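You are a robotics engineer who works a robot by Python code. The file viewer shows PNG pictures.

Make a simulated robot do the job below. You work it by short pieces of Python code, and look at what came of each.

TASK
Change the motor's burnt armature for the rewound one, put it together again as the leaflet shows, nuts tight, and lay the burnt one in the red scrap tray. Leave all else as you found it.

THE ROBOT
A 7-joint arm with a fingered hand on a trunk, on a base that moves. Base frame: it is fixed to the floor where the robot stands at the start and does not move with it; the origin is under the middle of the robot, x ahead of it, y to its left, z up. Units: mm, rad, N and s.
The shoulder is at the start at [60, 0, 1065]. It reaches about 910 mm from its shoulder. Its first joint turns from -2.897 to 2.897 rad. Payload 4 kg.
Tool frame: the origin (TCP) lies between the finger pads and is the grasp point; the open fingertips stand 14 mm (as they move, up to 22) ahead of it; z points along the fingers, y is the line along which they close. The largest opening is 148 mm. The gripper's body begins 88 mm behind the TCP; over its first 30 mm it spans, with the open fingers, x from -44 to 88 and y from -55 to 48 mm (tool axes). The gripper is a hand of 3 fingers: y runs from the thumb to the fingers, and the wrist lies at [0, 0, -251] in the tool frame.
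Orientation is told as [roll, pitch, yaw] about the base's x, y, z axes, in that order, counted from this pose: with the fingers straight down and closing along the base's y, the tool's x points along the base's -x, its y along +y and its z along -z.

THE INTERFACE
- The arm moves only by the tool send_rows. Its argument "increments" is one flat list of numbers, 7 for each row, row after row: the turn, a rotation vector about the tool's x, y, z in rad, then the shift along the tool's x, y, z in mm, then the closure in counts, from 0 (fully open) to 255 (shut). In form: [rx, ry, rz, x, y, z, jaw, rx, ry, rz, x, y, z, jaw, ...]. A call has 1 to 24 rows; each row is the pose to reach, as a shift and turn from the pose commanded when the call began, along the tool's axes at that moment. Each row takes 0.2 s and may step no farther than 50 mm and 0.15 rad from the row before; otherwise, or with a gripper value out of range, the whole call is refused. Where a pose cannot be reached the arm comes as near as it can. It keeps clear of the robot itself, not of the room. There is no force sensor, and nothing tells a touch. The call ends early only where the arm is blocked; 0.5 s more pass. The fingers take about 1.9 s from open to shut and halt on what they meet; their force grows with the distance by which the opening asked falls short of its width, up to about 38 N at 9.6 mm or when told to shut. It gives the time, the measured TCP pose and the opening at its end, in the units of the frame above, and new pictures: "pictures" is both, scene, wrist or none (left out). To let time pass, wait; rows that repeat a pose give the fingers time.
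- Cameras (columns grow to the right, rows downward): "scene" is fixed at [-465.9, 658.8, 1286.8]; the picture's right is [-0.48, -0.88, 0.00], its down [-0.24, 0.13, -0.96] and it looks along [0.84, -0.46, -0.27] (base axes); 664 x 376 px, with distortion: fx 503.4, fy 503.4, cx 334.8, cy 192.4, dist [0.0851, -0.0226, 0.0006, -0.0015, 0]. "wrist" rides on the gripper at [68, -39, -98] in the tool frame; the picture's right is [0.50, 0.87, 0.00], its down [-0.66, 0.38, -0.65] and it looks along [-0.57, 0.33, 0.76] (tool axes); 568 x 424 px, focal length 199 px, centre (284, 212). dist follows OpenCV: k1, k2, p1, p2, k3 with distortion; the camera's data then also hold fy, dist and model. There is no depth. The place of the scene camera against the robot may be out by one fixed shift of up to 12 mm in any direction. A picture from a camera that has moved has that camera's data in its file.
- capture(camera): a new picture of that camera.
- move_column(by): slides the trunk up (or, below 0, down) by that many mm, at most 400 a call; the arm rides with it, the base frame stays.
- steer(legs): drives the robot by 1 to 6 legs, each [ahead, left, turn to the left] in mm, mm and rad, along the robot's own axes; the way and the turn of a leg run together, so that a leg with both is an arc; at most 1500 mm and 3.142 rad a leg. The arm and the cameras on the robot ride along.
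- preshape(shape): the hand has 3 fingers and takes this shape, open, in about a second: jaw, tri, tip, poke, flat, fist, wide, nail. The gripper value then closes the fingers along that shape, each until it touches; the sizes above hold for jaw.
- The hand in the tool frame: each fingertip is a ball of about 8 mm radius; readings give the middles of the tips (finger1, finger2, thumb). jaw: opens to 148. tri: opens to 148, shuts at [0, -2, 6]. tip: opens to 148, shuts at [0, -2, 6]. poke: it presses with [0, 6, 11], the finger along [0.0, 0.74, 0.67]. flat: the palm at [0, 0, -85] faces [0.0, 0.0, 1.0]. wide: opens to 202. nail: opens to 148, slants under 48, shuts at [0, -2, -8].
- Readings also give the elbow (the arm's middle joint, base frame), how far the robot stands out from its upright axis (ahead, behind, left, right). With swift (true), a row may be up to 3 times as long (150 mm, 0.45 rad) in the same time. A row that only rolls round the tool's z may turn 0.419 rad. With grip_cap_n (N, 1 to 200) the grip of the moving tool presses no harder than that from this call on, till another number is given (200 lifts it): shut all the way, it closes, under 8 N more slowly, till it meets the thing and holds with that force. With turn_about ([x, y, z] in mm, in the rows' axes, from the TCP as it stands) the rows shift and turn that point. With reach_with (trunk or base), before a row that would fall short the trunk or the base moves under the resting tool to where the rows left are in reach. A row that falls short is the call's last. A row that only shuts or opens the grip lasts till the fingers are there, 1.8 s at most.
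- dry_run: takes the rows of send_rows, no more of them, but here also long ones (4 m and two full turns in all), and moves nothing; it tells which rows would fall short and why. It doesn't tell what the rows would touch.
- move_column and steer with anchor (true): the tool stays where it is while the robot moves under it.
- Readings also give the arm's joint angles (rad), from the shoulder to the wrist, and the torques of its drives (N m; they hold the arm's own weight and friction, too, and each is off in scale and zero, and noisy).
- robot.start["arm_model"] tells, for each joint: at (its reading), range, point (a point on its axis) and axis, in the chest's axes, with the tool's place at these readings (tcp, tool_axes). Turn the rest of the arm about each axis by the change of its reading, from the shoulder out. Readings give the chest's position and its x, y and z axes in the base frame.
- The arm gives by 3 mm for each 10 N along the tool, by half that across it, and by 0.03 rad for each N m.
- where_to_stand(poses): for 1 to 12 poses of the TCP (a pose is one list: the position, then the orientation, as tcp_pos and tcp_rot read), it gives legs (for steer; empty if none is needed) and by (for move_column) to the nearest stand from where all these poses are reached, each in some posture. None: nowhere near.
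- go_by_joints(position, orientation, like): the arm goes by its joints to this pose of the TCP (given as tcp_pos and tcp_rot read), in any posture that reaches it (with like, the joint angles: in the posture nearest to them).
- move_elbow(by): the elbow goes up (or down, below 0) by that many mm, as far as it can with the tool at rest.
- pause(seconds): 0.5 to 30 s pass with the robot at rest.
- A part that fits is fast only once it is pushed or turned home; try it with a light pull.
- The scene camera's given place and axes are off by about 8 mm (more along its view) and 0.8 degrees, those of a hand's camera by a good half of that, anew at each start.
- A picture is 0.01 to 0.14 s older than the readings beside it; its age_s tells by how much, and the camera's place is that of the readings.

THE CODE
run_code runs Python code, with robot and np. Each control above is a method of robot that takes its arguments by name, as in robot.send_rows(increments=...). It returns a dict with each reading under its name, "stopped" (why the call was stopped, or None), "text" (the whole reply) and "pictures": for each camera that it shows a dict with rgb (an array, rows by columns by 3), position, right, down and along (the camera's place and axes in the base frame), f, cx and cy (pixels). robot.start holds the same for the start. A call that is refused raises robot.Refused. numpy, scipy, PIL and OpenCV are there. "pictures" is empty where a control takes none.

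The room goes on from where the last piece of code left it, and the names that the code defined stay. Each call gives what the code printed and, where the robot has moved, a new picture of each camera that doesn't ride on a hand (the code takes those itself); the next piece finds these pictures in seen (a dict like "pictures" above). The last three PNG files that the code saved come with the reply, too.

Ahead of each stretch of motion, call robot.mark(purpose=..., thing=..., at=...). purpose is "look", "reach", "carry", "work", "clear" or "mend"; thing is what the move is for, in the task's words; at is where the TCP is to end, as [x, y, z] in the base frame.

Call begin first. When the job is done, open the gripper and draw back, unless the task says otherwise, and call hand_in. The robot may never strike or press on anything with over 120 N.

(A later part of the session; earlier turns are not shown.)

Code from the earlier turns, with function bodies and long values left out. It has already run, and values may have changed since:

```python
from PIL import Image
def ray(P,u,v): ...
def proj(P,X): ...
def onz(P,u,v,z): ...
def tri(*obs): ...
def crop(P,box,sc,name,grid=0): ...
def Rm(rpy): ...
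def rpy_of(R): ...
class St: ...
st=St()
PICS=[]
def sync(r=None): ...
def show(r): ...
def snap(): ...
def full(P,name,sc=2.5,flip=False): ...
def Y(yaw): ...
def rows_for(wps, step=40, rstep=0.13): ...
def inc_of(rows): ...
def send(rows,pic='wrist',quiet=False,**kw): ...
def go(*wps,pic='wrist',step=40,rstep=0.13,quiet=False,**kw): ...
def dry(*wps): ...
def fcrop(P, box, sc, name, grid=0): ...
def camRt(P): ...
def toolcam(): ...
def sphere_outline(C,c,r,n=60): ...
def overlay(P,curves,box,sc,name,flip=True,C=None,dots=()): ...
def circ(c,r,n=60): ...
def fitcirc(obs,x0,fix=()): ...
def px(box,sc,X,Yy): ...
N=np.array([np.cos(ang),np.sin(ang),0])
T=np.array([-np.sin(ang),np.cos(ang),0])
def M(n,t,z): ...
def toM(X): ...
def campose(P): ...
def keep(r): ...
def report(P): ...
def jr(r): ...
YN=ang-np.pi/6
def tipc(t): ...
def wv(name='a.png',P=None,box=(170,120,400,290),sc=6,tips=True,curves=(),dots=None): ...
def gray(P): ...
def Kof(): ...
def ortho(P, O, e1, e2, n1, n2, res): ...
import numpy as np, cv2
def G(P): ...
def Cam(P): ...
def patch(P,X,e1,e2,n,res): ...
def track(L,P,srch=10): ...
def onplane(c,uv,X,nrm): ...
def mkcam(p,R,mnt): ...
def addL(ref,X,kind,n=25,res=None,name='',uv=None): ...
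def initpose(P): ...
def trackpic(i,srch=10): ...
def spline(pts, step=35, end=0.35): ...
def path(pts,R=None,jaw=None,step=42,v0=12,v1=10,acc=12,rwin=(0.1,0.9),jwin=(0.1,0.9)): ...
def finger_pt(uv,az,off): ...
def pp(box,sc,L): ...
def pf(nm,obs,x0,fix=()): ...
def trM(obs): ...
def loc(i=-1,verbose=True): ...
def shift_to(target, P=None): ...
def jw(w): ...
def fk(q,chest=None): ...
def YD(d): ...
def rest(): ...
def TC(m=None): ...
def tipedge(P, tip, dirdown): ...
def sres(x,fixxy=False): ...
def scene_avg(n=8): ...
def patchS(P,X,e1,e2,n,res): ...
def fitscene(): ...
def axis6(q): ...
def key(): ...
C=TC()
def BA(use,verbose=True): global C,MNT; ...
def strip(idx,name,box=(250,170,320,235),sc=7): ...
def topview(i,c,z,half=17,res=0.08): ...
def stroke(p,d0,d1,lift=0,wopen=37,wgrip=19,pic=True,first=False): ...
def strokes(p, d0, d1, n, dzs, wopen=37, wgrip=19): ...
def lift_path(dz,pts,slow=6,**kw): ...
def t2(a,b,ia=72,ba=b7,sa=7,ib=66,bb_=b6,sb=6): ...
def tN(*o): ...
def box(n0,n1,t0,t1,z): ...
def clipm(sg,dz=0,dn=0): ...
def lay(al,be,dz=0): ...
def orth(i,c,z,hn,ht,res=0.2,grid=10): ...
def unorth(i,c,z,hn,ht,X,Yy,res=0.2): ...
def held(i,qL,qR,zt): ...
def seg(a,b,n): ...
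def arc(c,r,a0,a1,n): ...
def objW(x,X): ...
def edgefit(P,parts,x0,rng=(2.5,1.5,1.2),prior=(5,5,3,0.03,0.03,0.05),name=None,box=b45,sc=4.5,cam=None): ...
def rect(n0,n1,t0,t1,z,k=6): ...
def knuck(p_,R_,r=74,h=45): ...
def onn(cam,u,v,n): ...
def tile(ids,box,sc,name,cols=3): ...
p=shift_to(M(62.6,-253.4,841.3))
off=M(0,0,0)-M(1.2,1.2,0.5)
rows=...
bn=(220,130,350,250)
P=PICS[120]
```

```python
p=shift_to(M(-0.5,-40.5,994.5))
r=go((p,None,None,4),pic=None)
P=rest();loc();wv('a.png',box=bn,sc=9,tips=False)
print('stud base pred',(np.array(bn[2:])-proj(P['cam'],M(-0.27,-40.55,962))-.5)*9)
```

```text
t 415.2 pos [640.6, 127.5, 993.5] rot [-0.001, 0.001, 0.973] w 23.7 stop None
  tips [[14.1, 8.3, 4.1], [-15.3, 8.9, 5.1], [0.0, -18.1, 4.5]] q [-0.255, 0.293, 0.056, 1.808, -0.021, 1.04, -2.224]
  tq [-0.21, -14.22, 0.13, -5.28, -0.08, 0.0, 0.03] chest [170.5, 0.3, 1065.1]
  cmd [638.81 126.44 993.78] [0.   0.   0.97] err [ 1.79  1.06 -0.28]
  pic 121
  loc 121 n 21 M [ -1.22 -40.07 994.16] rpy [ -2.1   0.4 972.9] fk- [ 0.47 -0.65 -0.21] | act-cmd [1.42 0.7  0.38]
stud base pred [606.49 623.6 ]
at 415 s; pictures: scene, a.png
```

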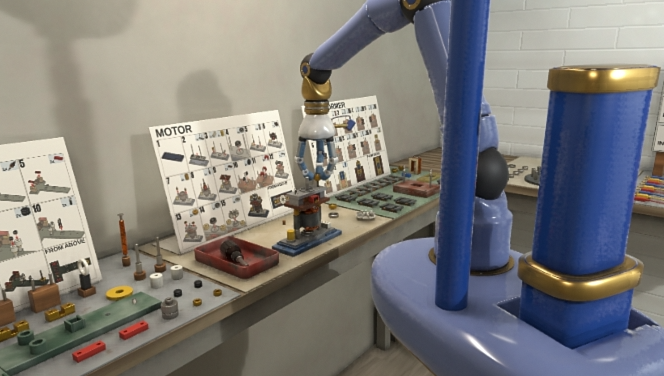

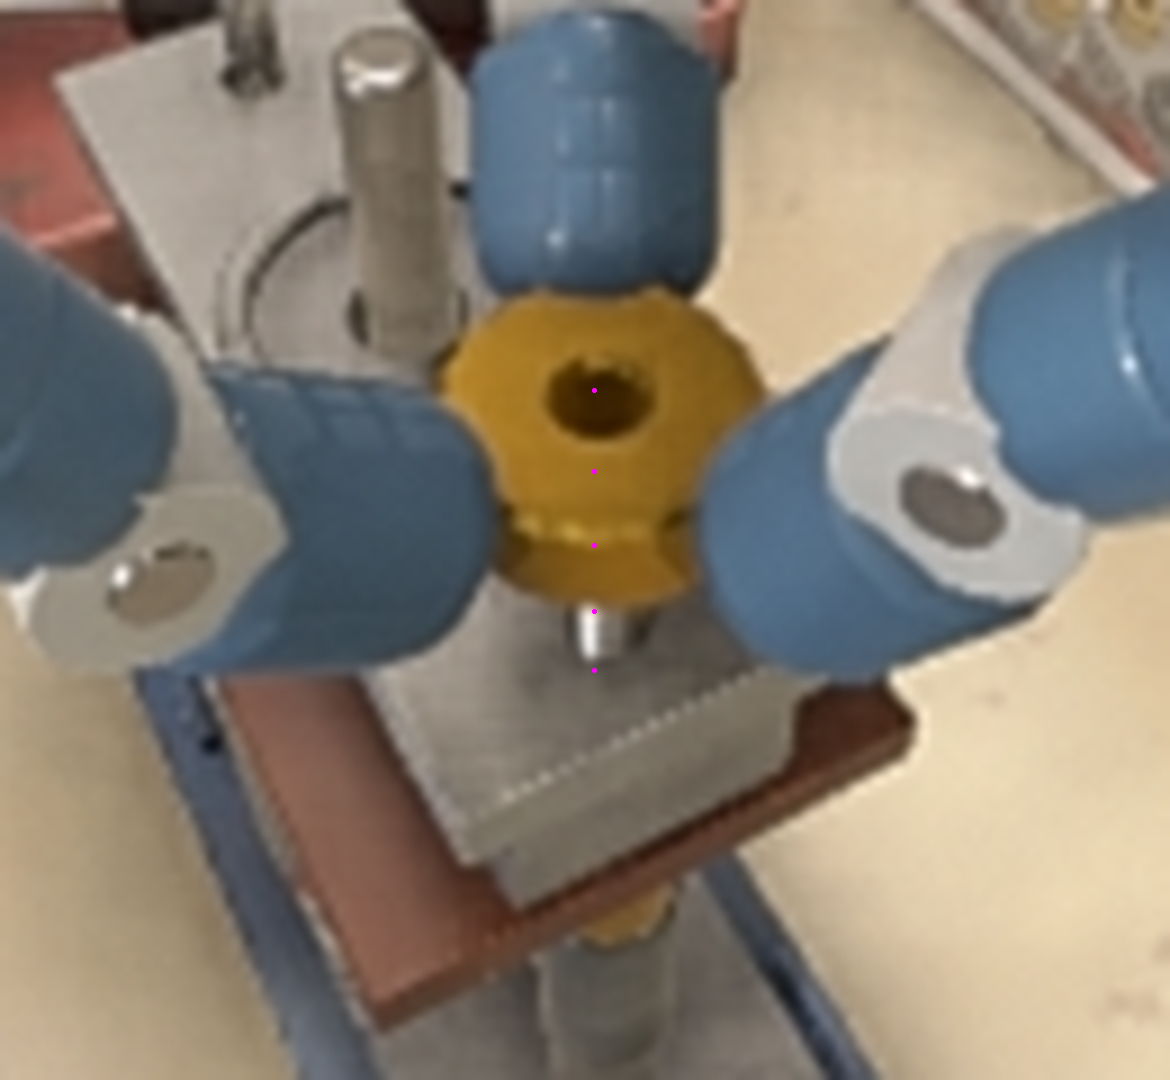

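```python
p=st.p+0.4*N-0.4*T
r=go((p+[0,0,-7],None,None,2),pic=None)
P=rest();loc();wv('a.png',box=bn,sc=9,tips=False)
```

```text
t 416.3 pos [640.4, 128.0, 988.2] rot [-0.001, 0.002, 0.97] w 23.9 stop None
  tips [[14.1, 8.3, 4.1], [-15.3, 8.9, 5.1], [0.0, -18.1, 4.5]] q [-0.257, 0.3, 0.058, 1.817, -0.023, 1.023, -2.22]
  tq [-0.56, -13.8, 0.75, -4.45, 0.25, 0.2, 0.04] chest [170.7, 0.2, 1065.1]
  cmd [639.34 126.24 986.78] [0.   0.   0.97] err [1.06 1.76 1.42]
  pic 122
  loc 122 n 21 M [ -0.71 -39.92 988.41] rpy [ -1.5   0.6 973.1] fk- [ 0.43  0.57 -0.12] | act-cmd [1.53 1.25 1.63]
at 416 s; pictures: scene, a.png
```

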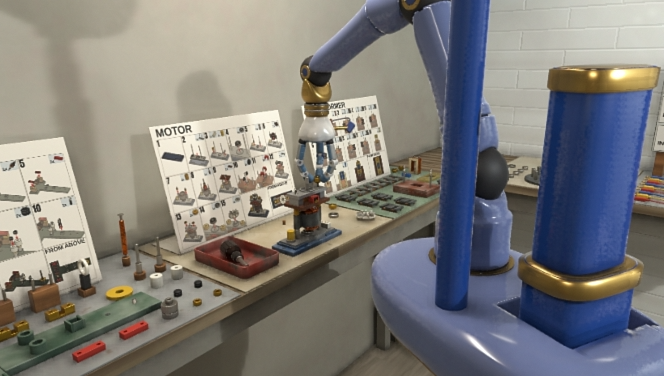

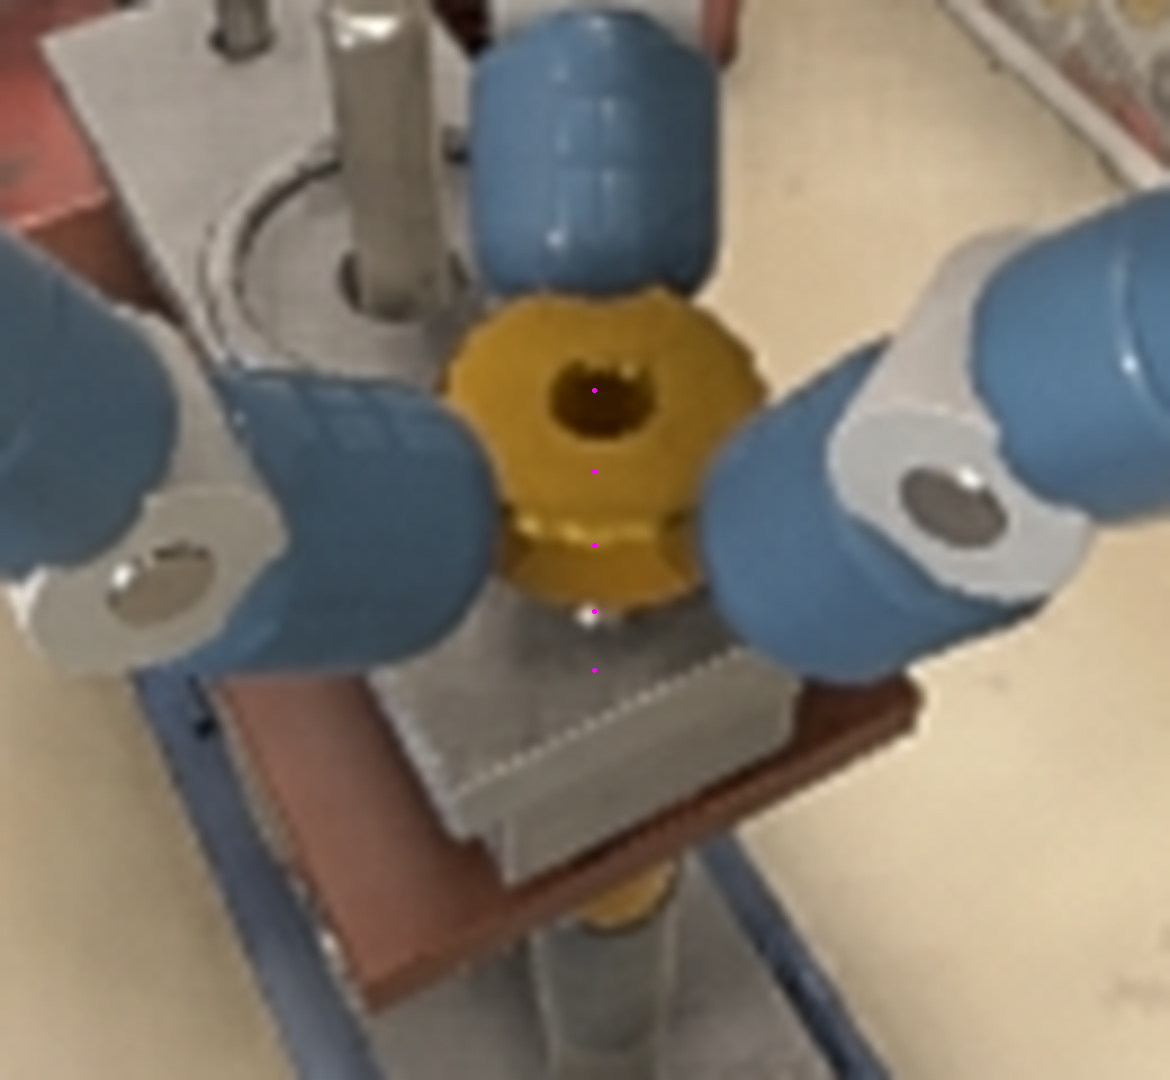

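```python
p=st.p+0.2*N-0.5*T
r=go((p+[0,0,-8],None,None,2),pic=None)
P=rest();loc();wv('a.png',box=bn,sc=9,tips=False)
```

```text
t 417.7 pos [641.1, 127.8, 981.6] rot [-0.001, 0.001, 0.97] w 24.3 stop None
  tips [[14.1, 8.3, 4.1], [-15.8, 8.0, 4.4], [0.0, -18.1, 4.5]] q [-0.253, 0.311, 0.058, 1.827, -0.023, 1.002, -2.222]
  tq [-0.24, -12.54, 0.08, -4.49, 0.04, -0.05, -0.01] chest [170.4, 0.3, 1065.1]
  cmd [639.74 125.87 978.78] [0.   0.   0.97] err [1.36 1.93 2.82]
  pic 123
  loc 123 n 22 M [ -0.7  -40.34 981.07] rpy [ -1.9   0.3 973.2] fk- [ 0.69 -0.61 -0.44] | act-cmd [1.35 1.33 2.29]
at 418 s; pictures: scene, a.png
```

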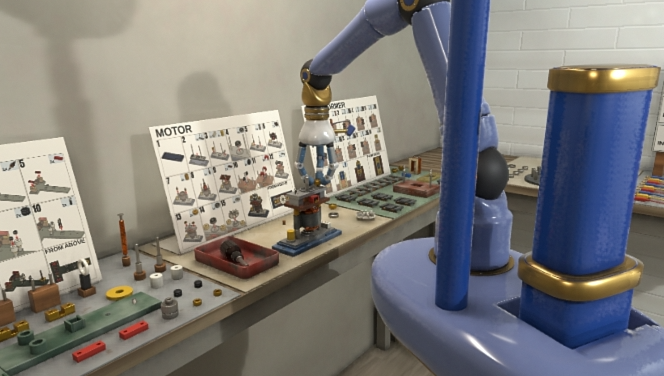

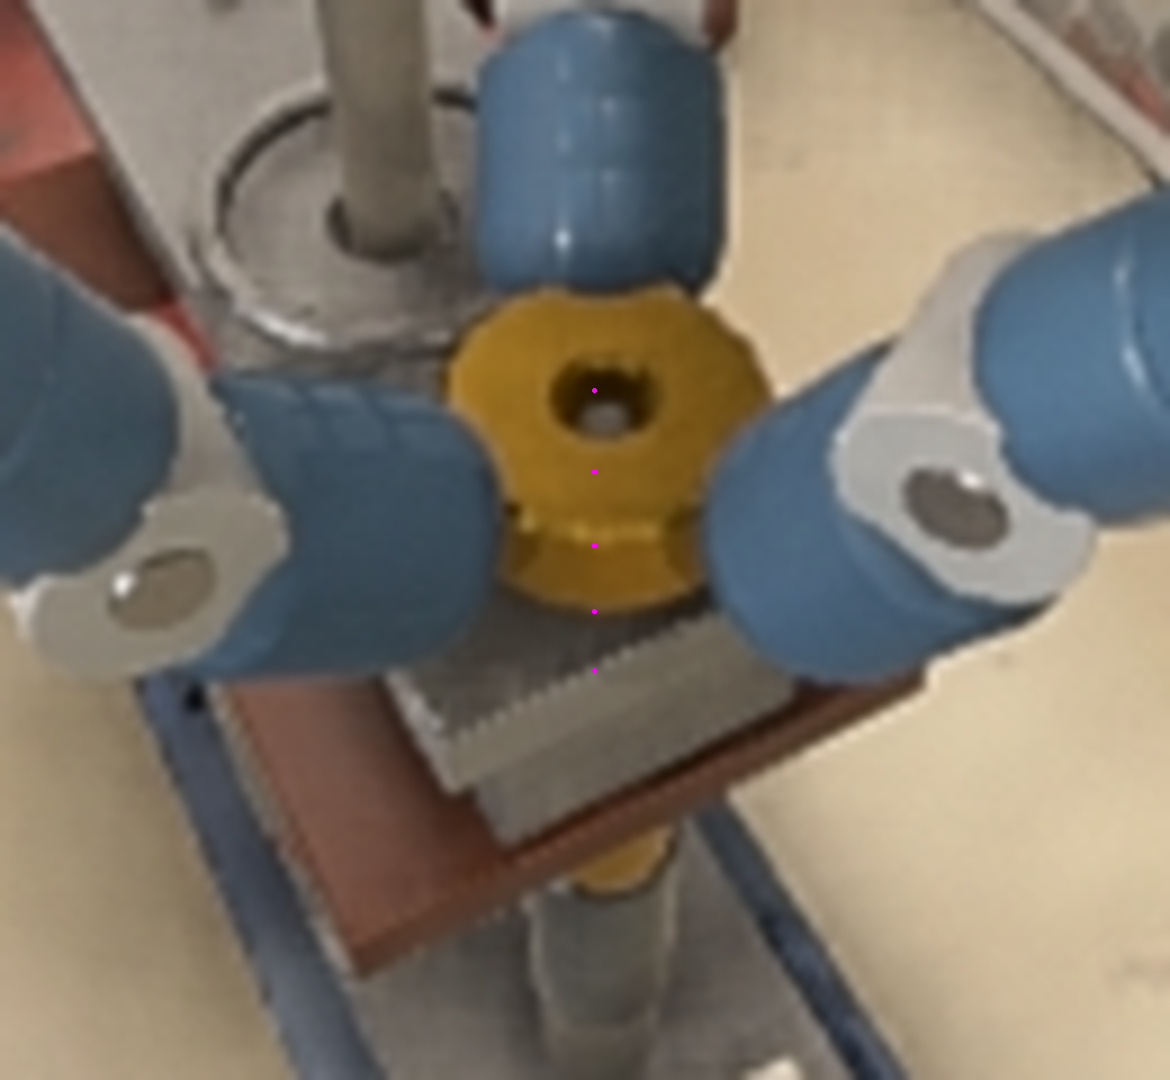

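```python
robot.mark(purpose='work',thing='right brass nut',at=list(map(float,M(0,-40.9,977))))
pR=st.p+0.3*N-0.4*T   # pressed height
r=go((None,YD(-2),None),pic=None)
def pstrokes(p,d0,d1,n,dzs,press=1.3,wopen=37,wgrip=19):
    w=[]
    for k in range(n):
        q=p+[0,0,dzs*k];dm=d0+(d1-d0)*0.92
        w+=[(None,None,jw(wopen)),(q,YD(dm),None),(None,YD(d0),None),(None,None,jw(wgrip)),(q-[0,0,press],None,None),(None,YD(d1),None)]
    rows=rows_for(w);per=len(rows)//n;m=(24//per)*per
    for i in range(0,len(rows),m):
        r=send(rows[i:i+m],pic=None,quiet=True)
        print('t',r['clock'],'w',r['grip_width'],toM(r['tcp_pos']),r['joint torques'],round(np.degrees(r['tcp_rot'][2]-YN),1))
        if r['stopped']: break
    return r
P=rest();loc();wv('a.png',box=bn,sc=6,tips=False)
r=pstrokes(pR+[0,0,0.6],62,-2,2,-0.13)
P=rest();loc();wv('b.png',box=bn,sc=6,tips=False)
```

```text
t 418.9 pos [642.1, 129.4, 980.9] rot [0.0, 0.0, -0.129] w 24.3 stop None
  tips [[14.1, 8.3, 4.1], [-15.6, 9.1, 5.7], [-0.3, -17.5, 4.5]] q [-0.386, 0.312, -0.101, 1.827, 0.037, 1.004, -1.171]
  tq [0.4, -12.86, -0.78, -4.24, -0.35, 0.58, 0.07] chest [170.6, 0.5, 1065.1]
  cmd [639.74 125.87 978.78] [ 0.    0.   -0.13] err [2.36 3.53 2.12]
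  pic 124
  loc 124 n 19 M [ -0.26 -40.11 980.25] rpy [  -0.4   -0.  -129.1] fk- [-0.08 -0.08  0.32] | act-cmd [1.78 1.56 1.48]
t 427.4 w 25.7 [  0.23 -40.7  978.8 ] [0.76, -13.15, -0.26, -5.04, -0.09, 0.11, 0.04] -2.1
  pic 125
  loc 125 n 20 M [ -0.2  -40.83 978.2 ] rpy [  -1.3   -3.1 -126.3] fk- [0.64 0.43 0.49] | act-cmd [1.54 1.24 0.25]
at 427 s; pictures: scene, a.png, b.png
```

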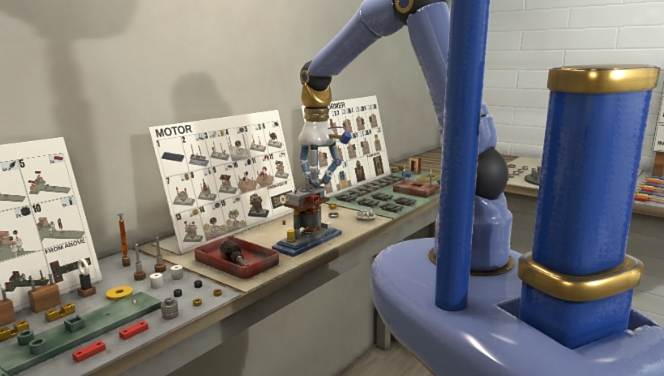

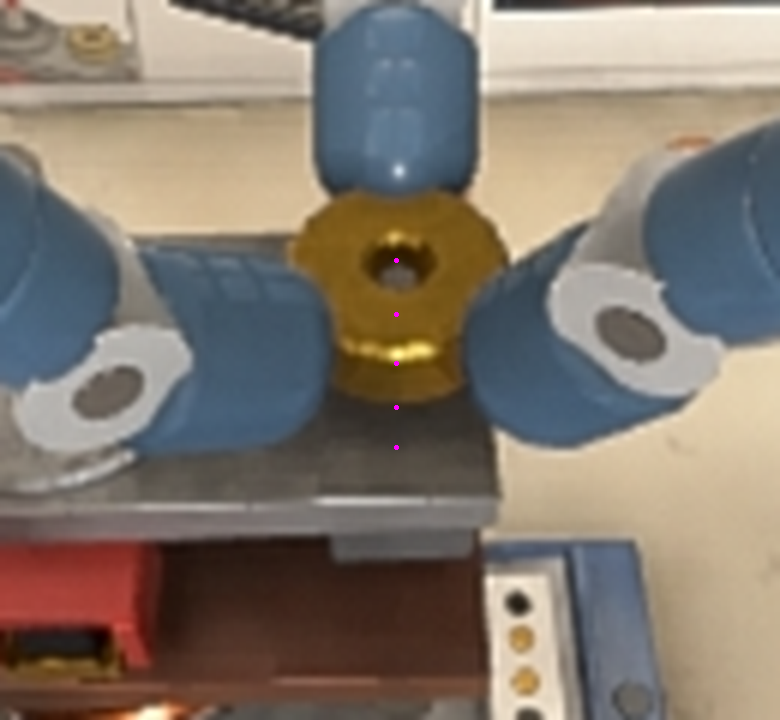

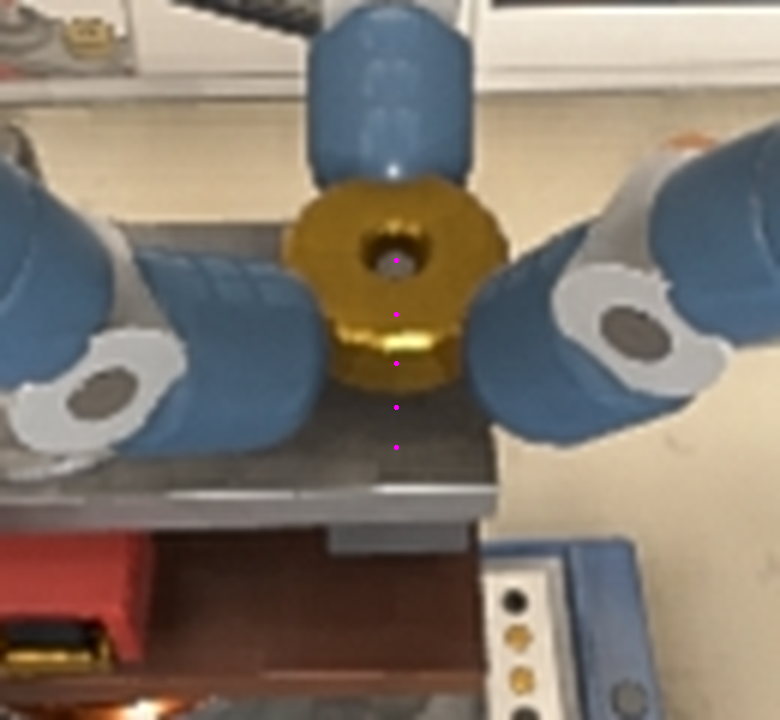

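```python
r=pstrokes(pR+[0,0,0.6],62,-2,6,-0.12,press=0.9)
P=rest();loc();wv('b.png',box=bn,sc=6,tips=False)
def nutz(i,c=(0,-40.9),dl=0,z0=978,name=None):
    P=PICS[i];cam=P['cam']
    # bridge near edge gives a local height reference
    parts=[arc((0,0,0),3.9,dl+100,dl+260,12),arc((0,0,-13.7),12.3,dl+160,dl+200,10)]
    return parts
tile([124,125,len(PICS)-1,22,39,30],(250,150,320,235),6.5,'a.png')
```

```text
t 435.7 w 23.0 [  1.12 -41.88 978.4 ] [0.12, -12.98, 0.28, -4.94, 0.07, 0.09, -0.02] -2.1
t 444.1 w 23.9 [ -0.39 -40.86 979.3 ] [1.06, -14.37, -1.22, -6.11, -0.49, -0.01, 0.03] -2.1
t 452.2 w 23.3 [  0.51 -41.05 979.4 ] [0.47, -14.51, -1.03, -4.91, -0.51, 0.67, 0.1] -2.4
  pic 126
  loc 126 n 19 M [  0.12 -39.07 978.85] rpy [  -0.9   -2.  -130.6] fk- [-0.29 -1.63 -0.21] | act-cmd [1.87 3.   0.97]
at 452 s; pictures: scene, b.png, a.png
```

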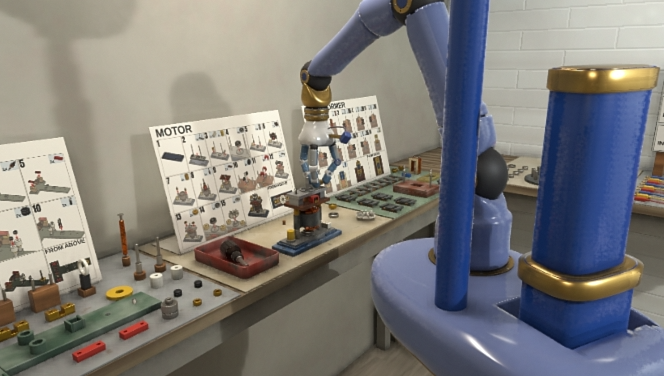

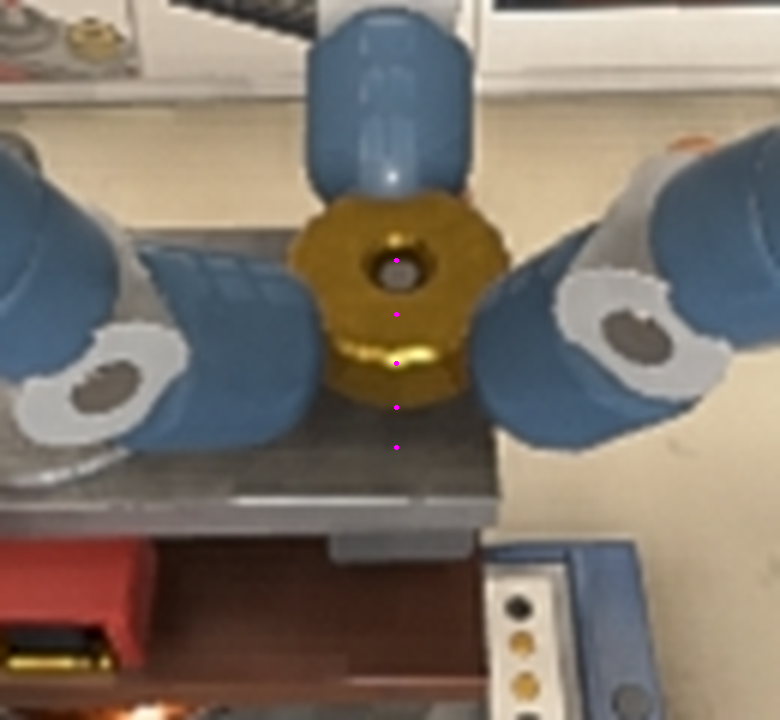

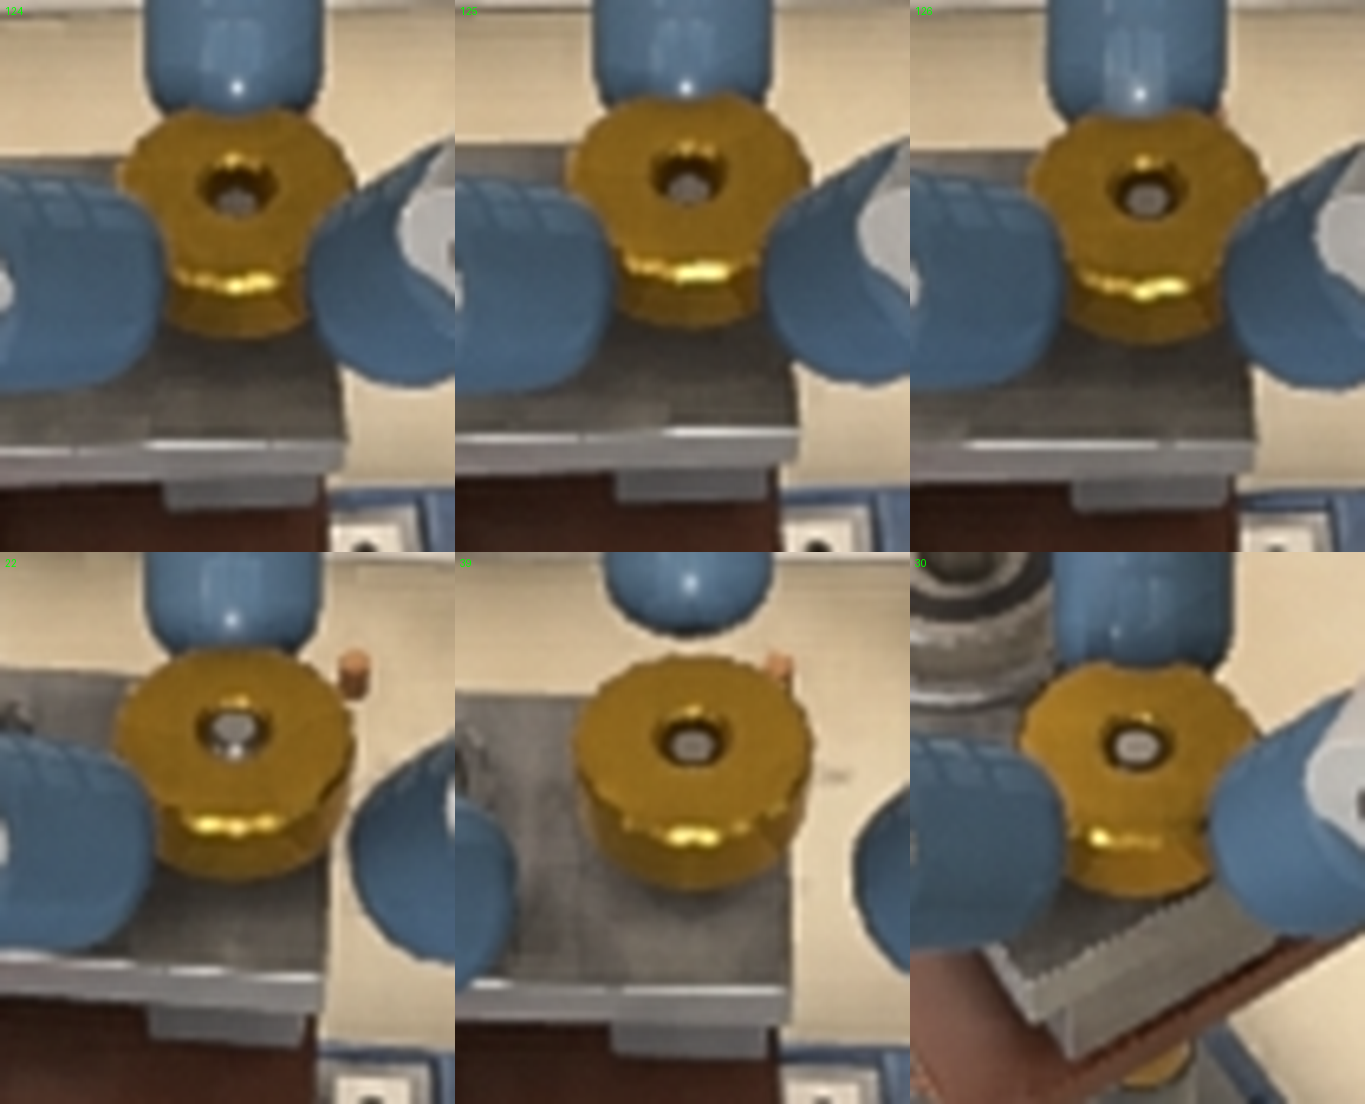

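```python
r=strokes(pR+[0,0,-0.5],62,-2,12,-0.12)
P=rest();loc()
tile([126,len(PICS)-1,22],(250,150,320,235),6.5,'a.png')
```

```text
t 460.5 w 24.1 [ -0.87 -41.19 978.6 ] [0.78, -14.79, -0.72, -4.96, -0.4, 0.46, 0.07]
t 468.6 w 23.6 [ -0.56 -39.79 978.3 ] [0.34, -14.71, -0.96, -4.8, -0.3, 0.42, 0.04]
t 477.5 w 24.7 [ -1.28 -40.89 978.1 ] [0.54, -15.0, -0.33, -5.02, -0.15, 0.19, 0.01]
t 485.6 w 23.5 [ -0.97 -40.92 978.1 ] [0.78, -14.77, -1.12, -5.07, -0.42, 0.37, 0.03]
t 493.5 w 22.7 [ -0.18 -41.84 979.  ] [0.68, -14.64, -0.42, -5.97, -0.15, 0.0, 0.0]
t 501.9 w 23.5 [  0.24 -40.93 976.1 ] [0.81, -14.3, -0.76, -5.39, -0.39, 0.64, 0.06]
  pic 127
  loc 127 n 19 M [ -0.49 -38.83 977.33] rpy [   1.6    1.3 -127.5] fk- [-0.33 -1.95  0.48] | act-cmd [1.25 3.24 0.38]
at 502 s; pictures: scene, a.png
```

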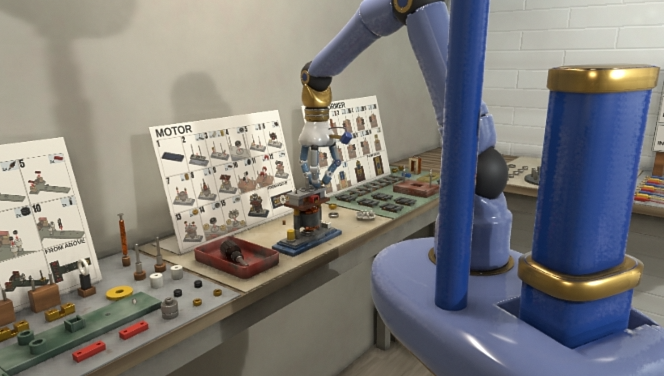

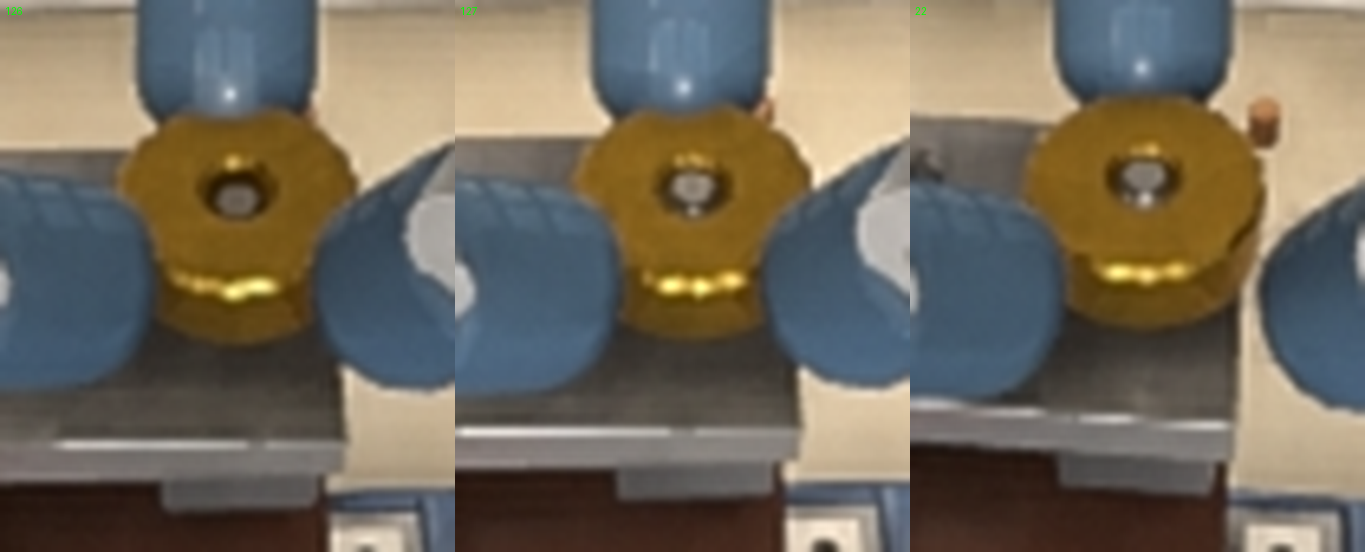

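```python
pT=pR+[0,0,-2.0]
def one(p,d0,d1,wgrip=19):
    r=strokes(p,d0,d1,1,0,wgrip=wgrip);print('   yaw',round(np.degrees(r['tcp_rot'][2]-YN),2),'tips',r['fingertips']);return r
ids=[127]
for k in range(5):
    r=one(pT,62,-2);P=rest();ids.append(len(PICS)-1)
    if abs(r['joint torques'][6])>0.18: break
tile(ids,(250,150,320,235),6.5,'a.png')
```

```text
t 506.2 w 23.7 [  0.1  -42.19 977.5 ] [1.12, -15.27, -0.72, -5.73, -0.32, 0.54, 0.04]
   yaw -2.21 tips [[14.8, 8.0, 5.4], [-15.3, 8.6, 5.0], [0.1, -16.8, 5.5]]
  pic 128
t 510.7 w 23.9 [ -1.11 -40.75 977.6 ] [0.97, -14.28, -0.39, -5.15, -0.36, 0.51, 0.0]
   yaw -2.15 tips [[13.1, 8.1, 4.4], [-16.0, 10.7, 4.0], [0.1, -16.8, 5.5]]
  pic 129
t 515.2 w 24.4 [ -0.1  -41.43 978.4 ] [0.37, -14.92, -0.92, -5.85, -0.21, 0.55, 0.07]
   yaw -1.98 tips [[14.7, 6.6, 3.7], [-14.6, 10.1, 4.4], [0.1, -16.8, 5.5]]
  pic 130
t 519.8 w 22.5 [ -0.14 -41.52 978.3 ] [0.15, -12.72, -0.57, -5.3, -0.02, -0.39, 0.1]
   yaw -1.92 tips [[14.9, 6.8, 5.6], [-14.7, 11.4, 3.8], [0.1, -16.8, 5.5]]
  pic 131
t 524.1 w 23.0 [  0.07 -41.07 978.1 ] [1.04, -14.07, -0.95, -5.23, -0.38, 0.22, 0.17]
   yaw -1.92 tips [[14.6, 5.5, 3.7], [-12.2, 13.3, 5.5], [0.4, -18.1, 4.6]]
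  pic 132
at 524 s; pictures: scene, a.png
```

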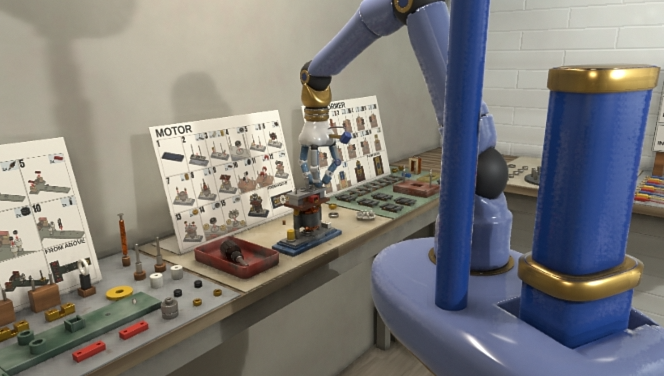

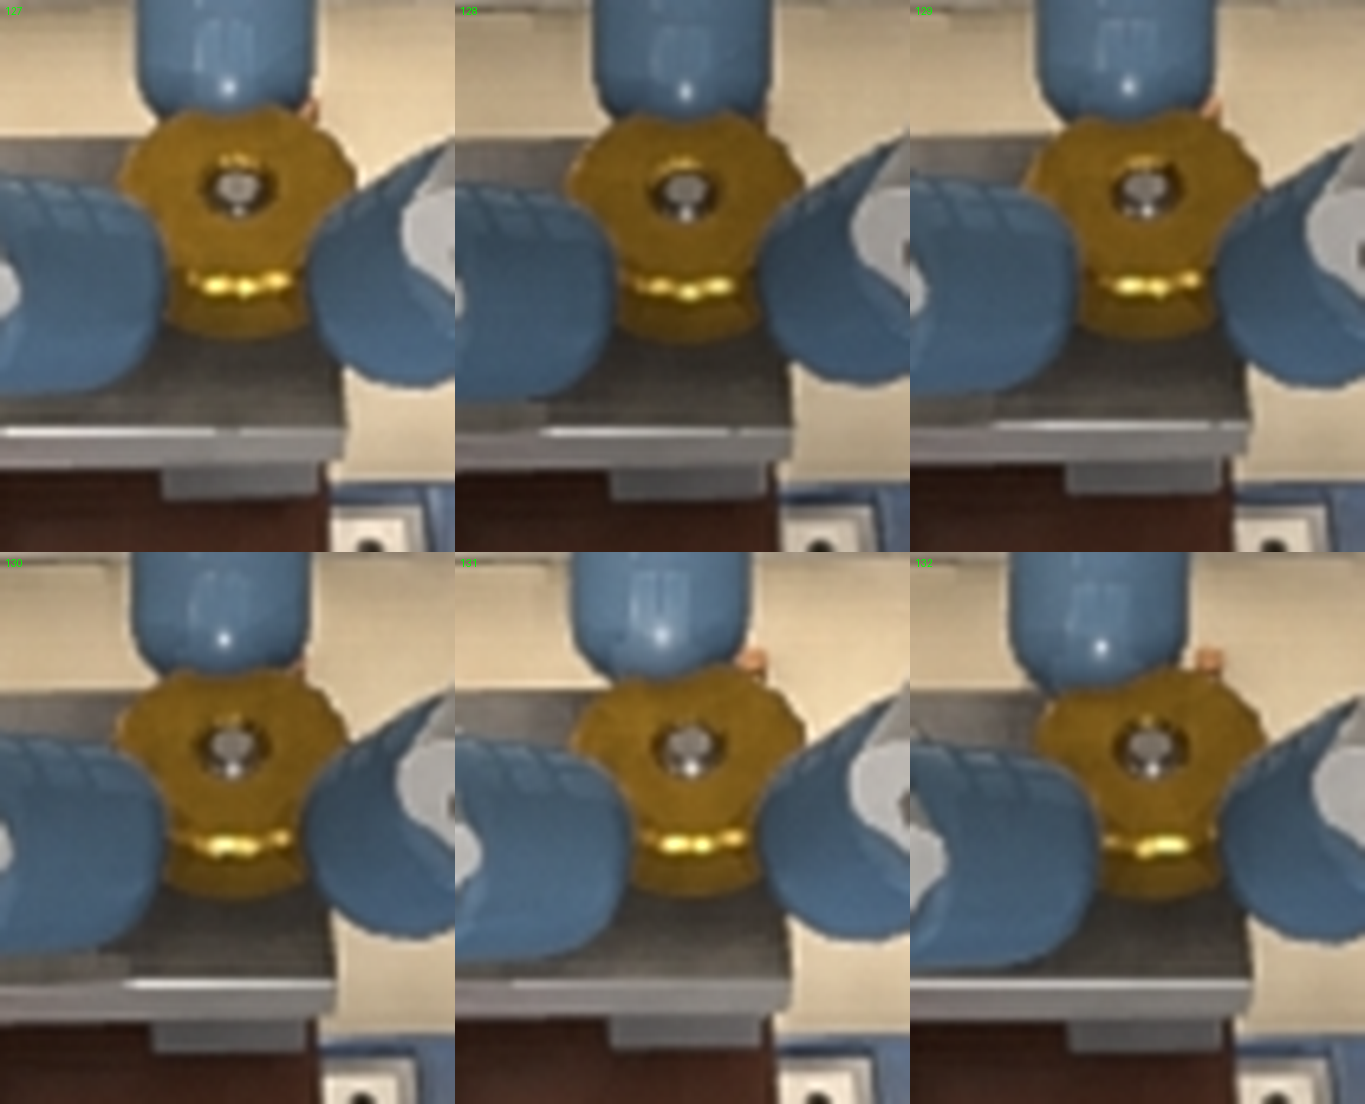

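```python
def tstroke(p,d0,d1,wgrip=17,cap=20,k=3,dprev=None):
    dm=d0+(d1-d0)*0.92
    r=send(rows_for([(None,None,jw(37)),(p,YD(dm),None),(None,YD(d0),None),(None,None,jw(wgrip)),(None,None,None)]),pic=None,quiet=True,grip_cap_n=cap)
    print(' grip',r['joint torques'],r['fingertips']);ids=[]
    rest();ids.append(len(PICS)-1)
    for j in range(1,k+1):
        r=send(rows_for([(None,YD(d0+(d1-d0)*j/k),None)]),pic=None,quiet=True)
        print(' ',round(np.degrees(r['tcp_rot'][2]-YN),2),r['joint torques'],r['fingertips'])
        rest();ids.append(len(PICS)-1)
    return ids
ids=tstroke(pT,62,-2)
tile(ids+[52,17],(250,150,320,235),6.5,'a.png')
```

```text
grip [0.25, -14.76, 0.02, -5.38, -0.24, 0.02, 0.04] [[14.4, 8.7, 5.0], [-14.5, 7.5, 5.1], [0.4, -18.1, 4.6]]
  pic 133
  40.71 [0.73, -14.24, -0.64, -5.15, -0.38, 0.07, 0.03] [[15.2, 5.4, 3.6], [-13.1, 12.3, 5.1], [0.1, -17.1, 4.0]]
  pic 134
  19.85 [1.97, -8.91, -1.64, -3.02, -0.73, 0.04, 0.14] [[12.7, 4.3, 2.8], [-10.5, 10.8, 4.0], [0.6, -12.8, 2.2]]
  pic 135
  -1.75 [1.58, -9.14, -1.67, -2.58, -0.73, 0.45, 0.23] [[12.3, 2.4, 3.3], [-10.2, 11.8, 4.5], [0.6, -12.8, 2.2]]
  pic 136
at 530 s; pictures: scene, a.png
```

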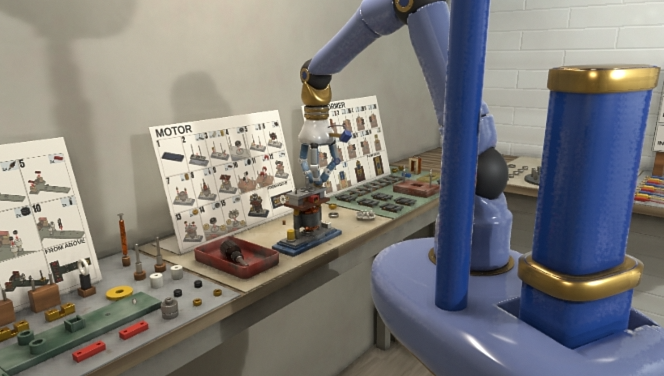

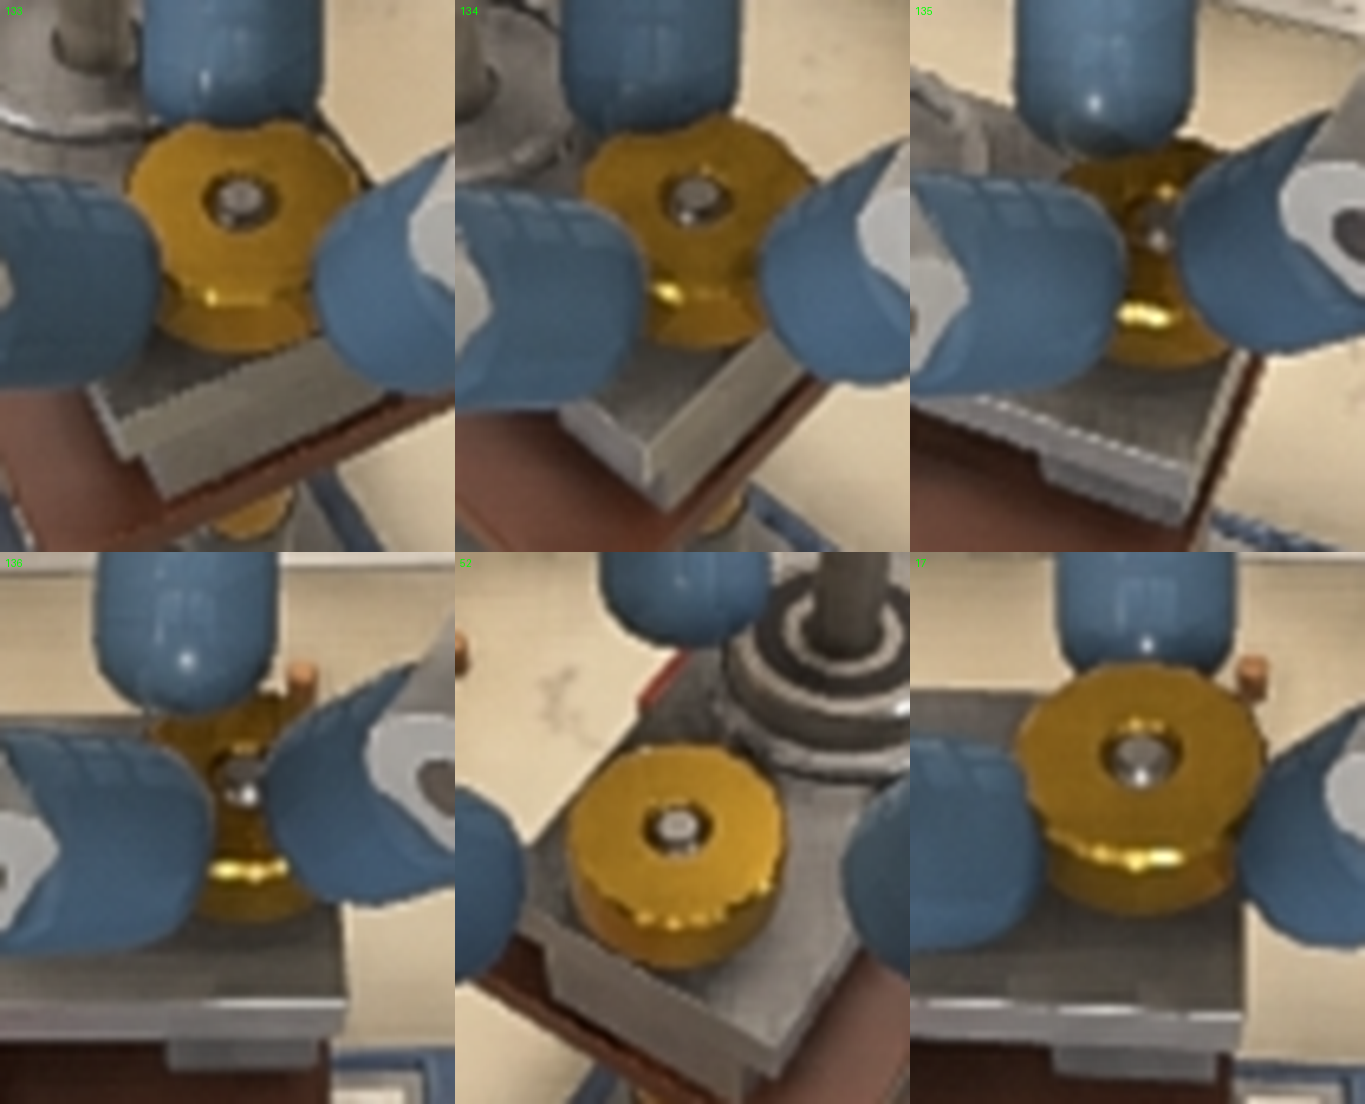

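```python
pT2=pT+[0,0,-2.0]
r=send(rows_for([(pT+[0,0,2],None,jw(37)),(None,None,None),(pT2+[0,0,0.5],YD(5),None),(None,YD(55),None),(pT2,YD(58),None),(None,None,jw(17)),(None,None,None)]),pic=None,grip_cap_n=20)
P=rest();loc();ids=[len(PICS)-1]
for d in (45,32,19):
    r=send(rows_for([(None,YD(d),None)]),pic=None,quiet=True)
    print(' ',round(np.degrees(r['tcp_rot'][2]-YN),2),r['joint torques'],r['fingertips'])
    rest();loc();ids.append(len(PICS)-1)
    if r['joint torques'][1]>-11: break
tile(ids,(250,150,320,235),6.5,'a.png')
```

```text
t 532.8 pos [640.7, 127.2, 975.7] rot [0.004, 0.002, 0.92] w 22.6 stop None
  tips [[13.8, 8.1, 4.8], [-16.2, 8.9, 5.1], [0.1, -17.5, 4.7]] q [-0.239, 0.318, 0.068, 1.833, -0.024, 0.995, -2.173]
  tq [0.39, -14.09, -0.23, -5.16, -0.32, 0.1, 0.02] chest [171.0, -0.3, 1064.5]
  cmd [640.18 125.63 974.78] [0.   0.   0.92] err [0.52 1.57 0.92]
  pic 137
  loc 137 n 21 M [ -1.12 -41.44 976.1 ] rpy [  2.3   1.  920.7] fk- [-0.32 -1.12 -0.76] | act-cmd [0.63 0.62 1.32]
  45.18 [0.38, -14.83, -0.72, -5.92, -0.27, 0.0, 0.06] [[15.5, 5.9, 4.9], [-13.2, 11.2, 5.6], [0.1, -16.6, 5.0]]
  pic 138
  loc 138 n 20 M [ -0.53 -40.65 975.84] rpy [  2.8   0.4 700.2] fk- [ 0.06  0.12 -0.47] | act-cmd [1.21 1.42 1.06]
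  32.52 [0.7, -16.54, -0.24, -6.68, -0.1, -0.25, 0.14] [[13.9, 5.2, 3.6], [-13.2, 11.5, 4.4], [0.1, -16.6, 5.0]]
  pic 139
  loc 139 n 19 M [ -0.73 -40.73 975.77] rpy [  3.7   1.  476. ] fk- [-0.   -0.02 -0.88] | act-cmd [1.01 1.34 0.99]
  19.62 [1.45, -15.64, -1.28, -7.22, -0.48, -0.54, 0.25] [[12.8, 7.0, 4.2], [-14.3, 11.1, 4.6], [0.1, -16.6, 5.0]]
  pic 140
  loc 140 n 19 M [ -0.51 -40.32 976.11] rpy [ -1.7  -2.4 252.2] fk- [-0.52 -1.31 -1.  ] | act-cmd [1.23 1.75 1.33]
at 535 s; pictures: scene, a.png
```

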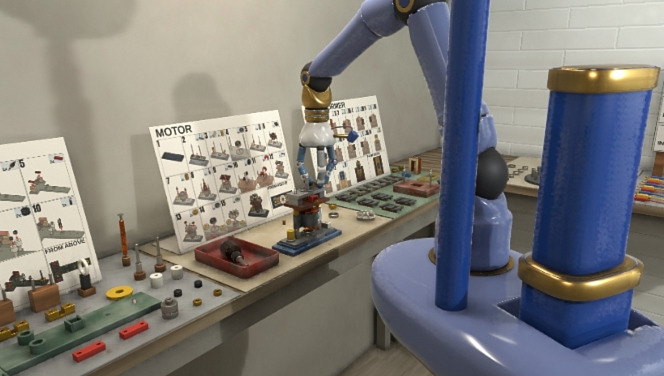

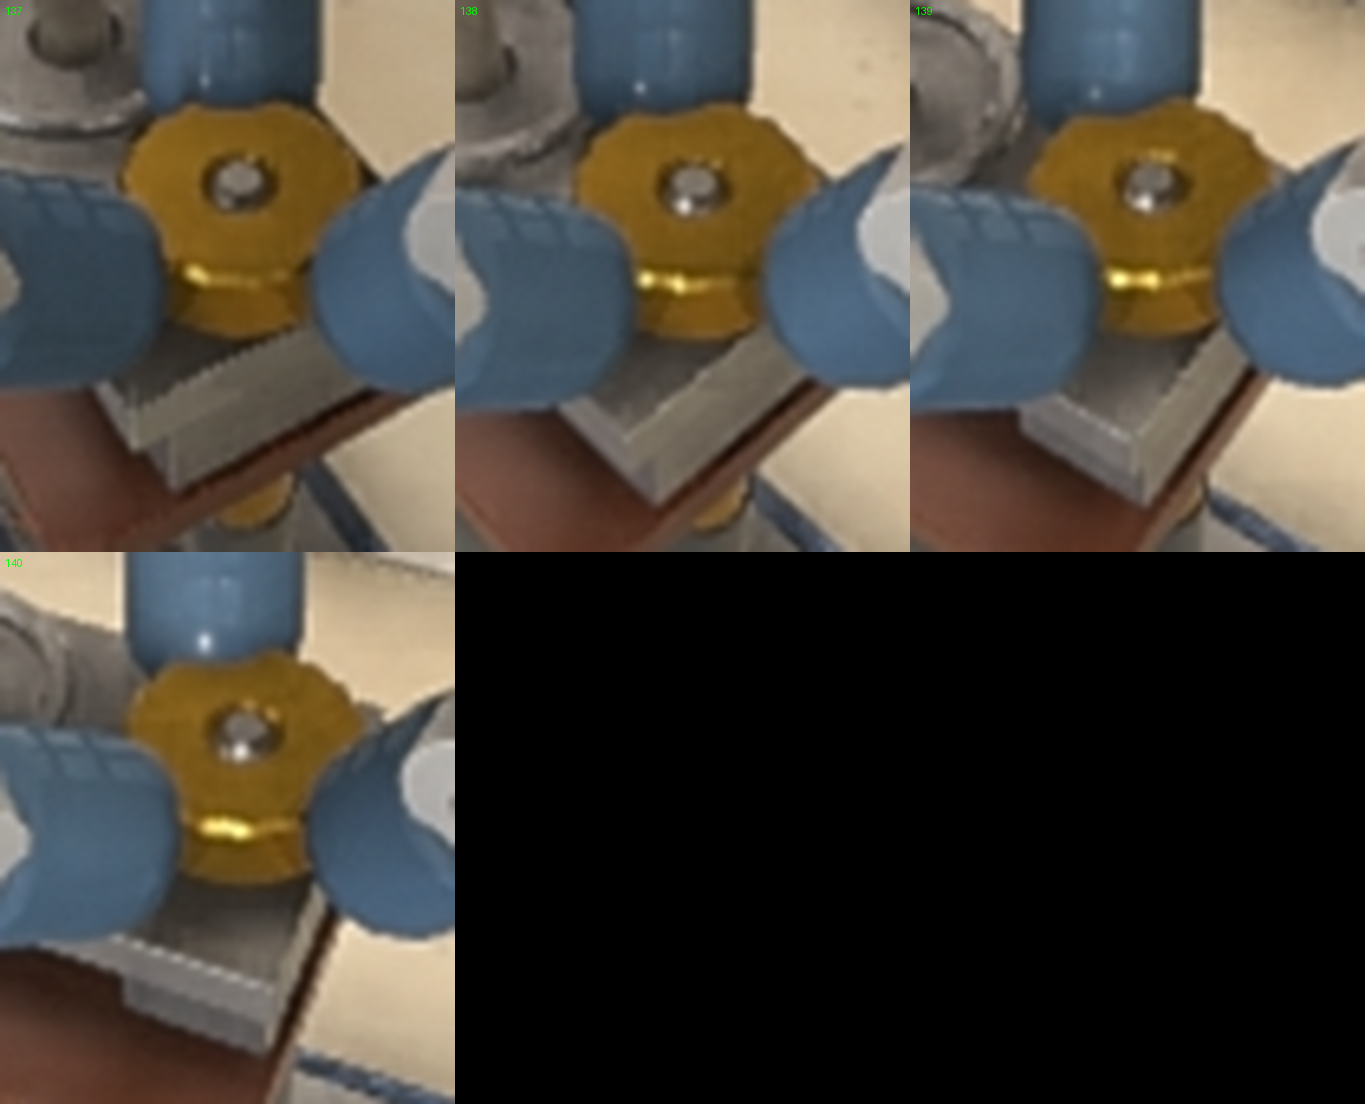

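```python
for i in (133,134,132,131): loc(i,verbose=False)
ims=[np.array(topview(i,(-0.3,-40.7),975.6,half=16,res=0.08)).astype(np.uint8) for i in (131,132,133,134,137,138,139,140)]
Image.fromarray(np.vstack([np.hstack(ims[:4]),np.hstack(ims[4:])])).save('a.png')
```

```text
at 535 s; pictures: a.png
```

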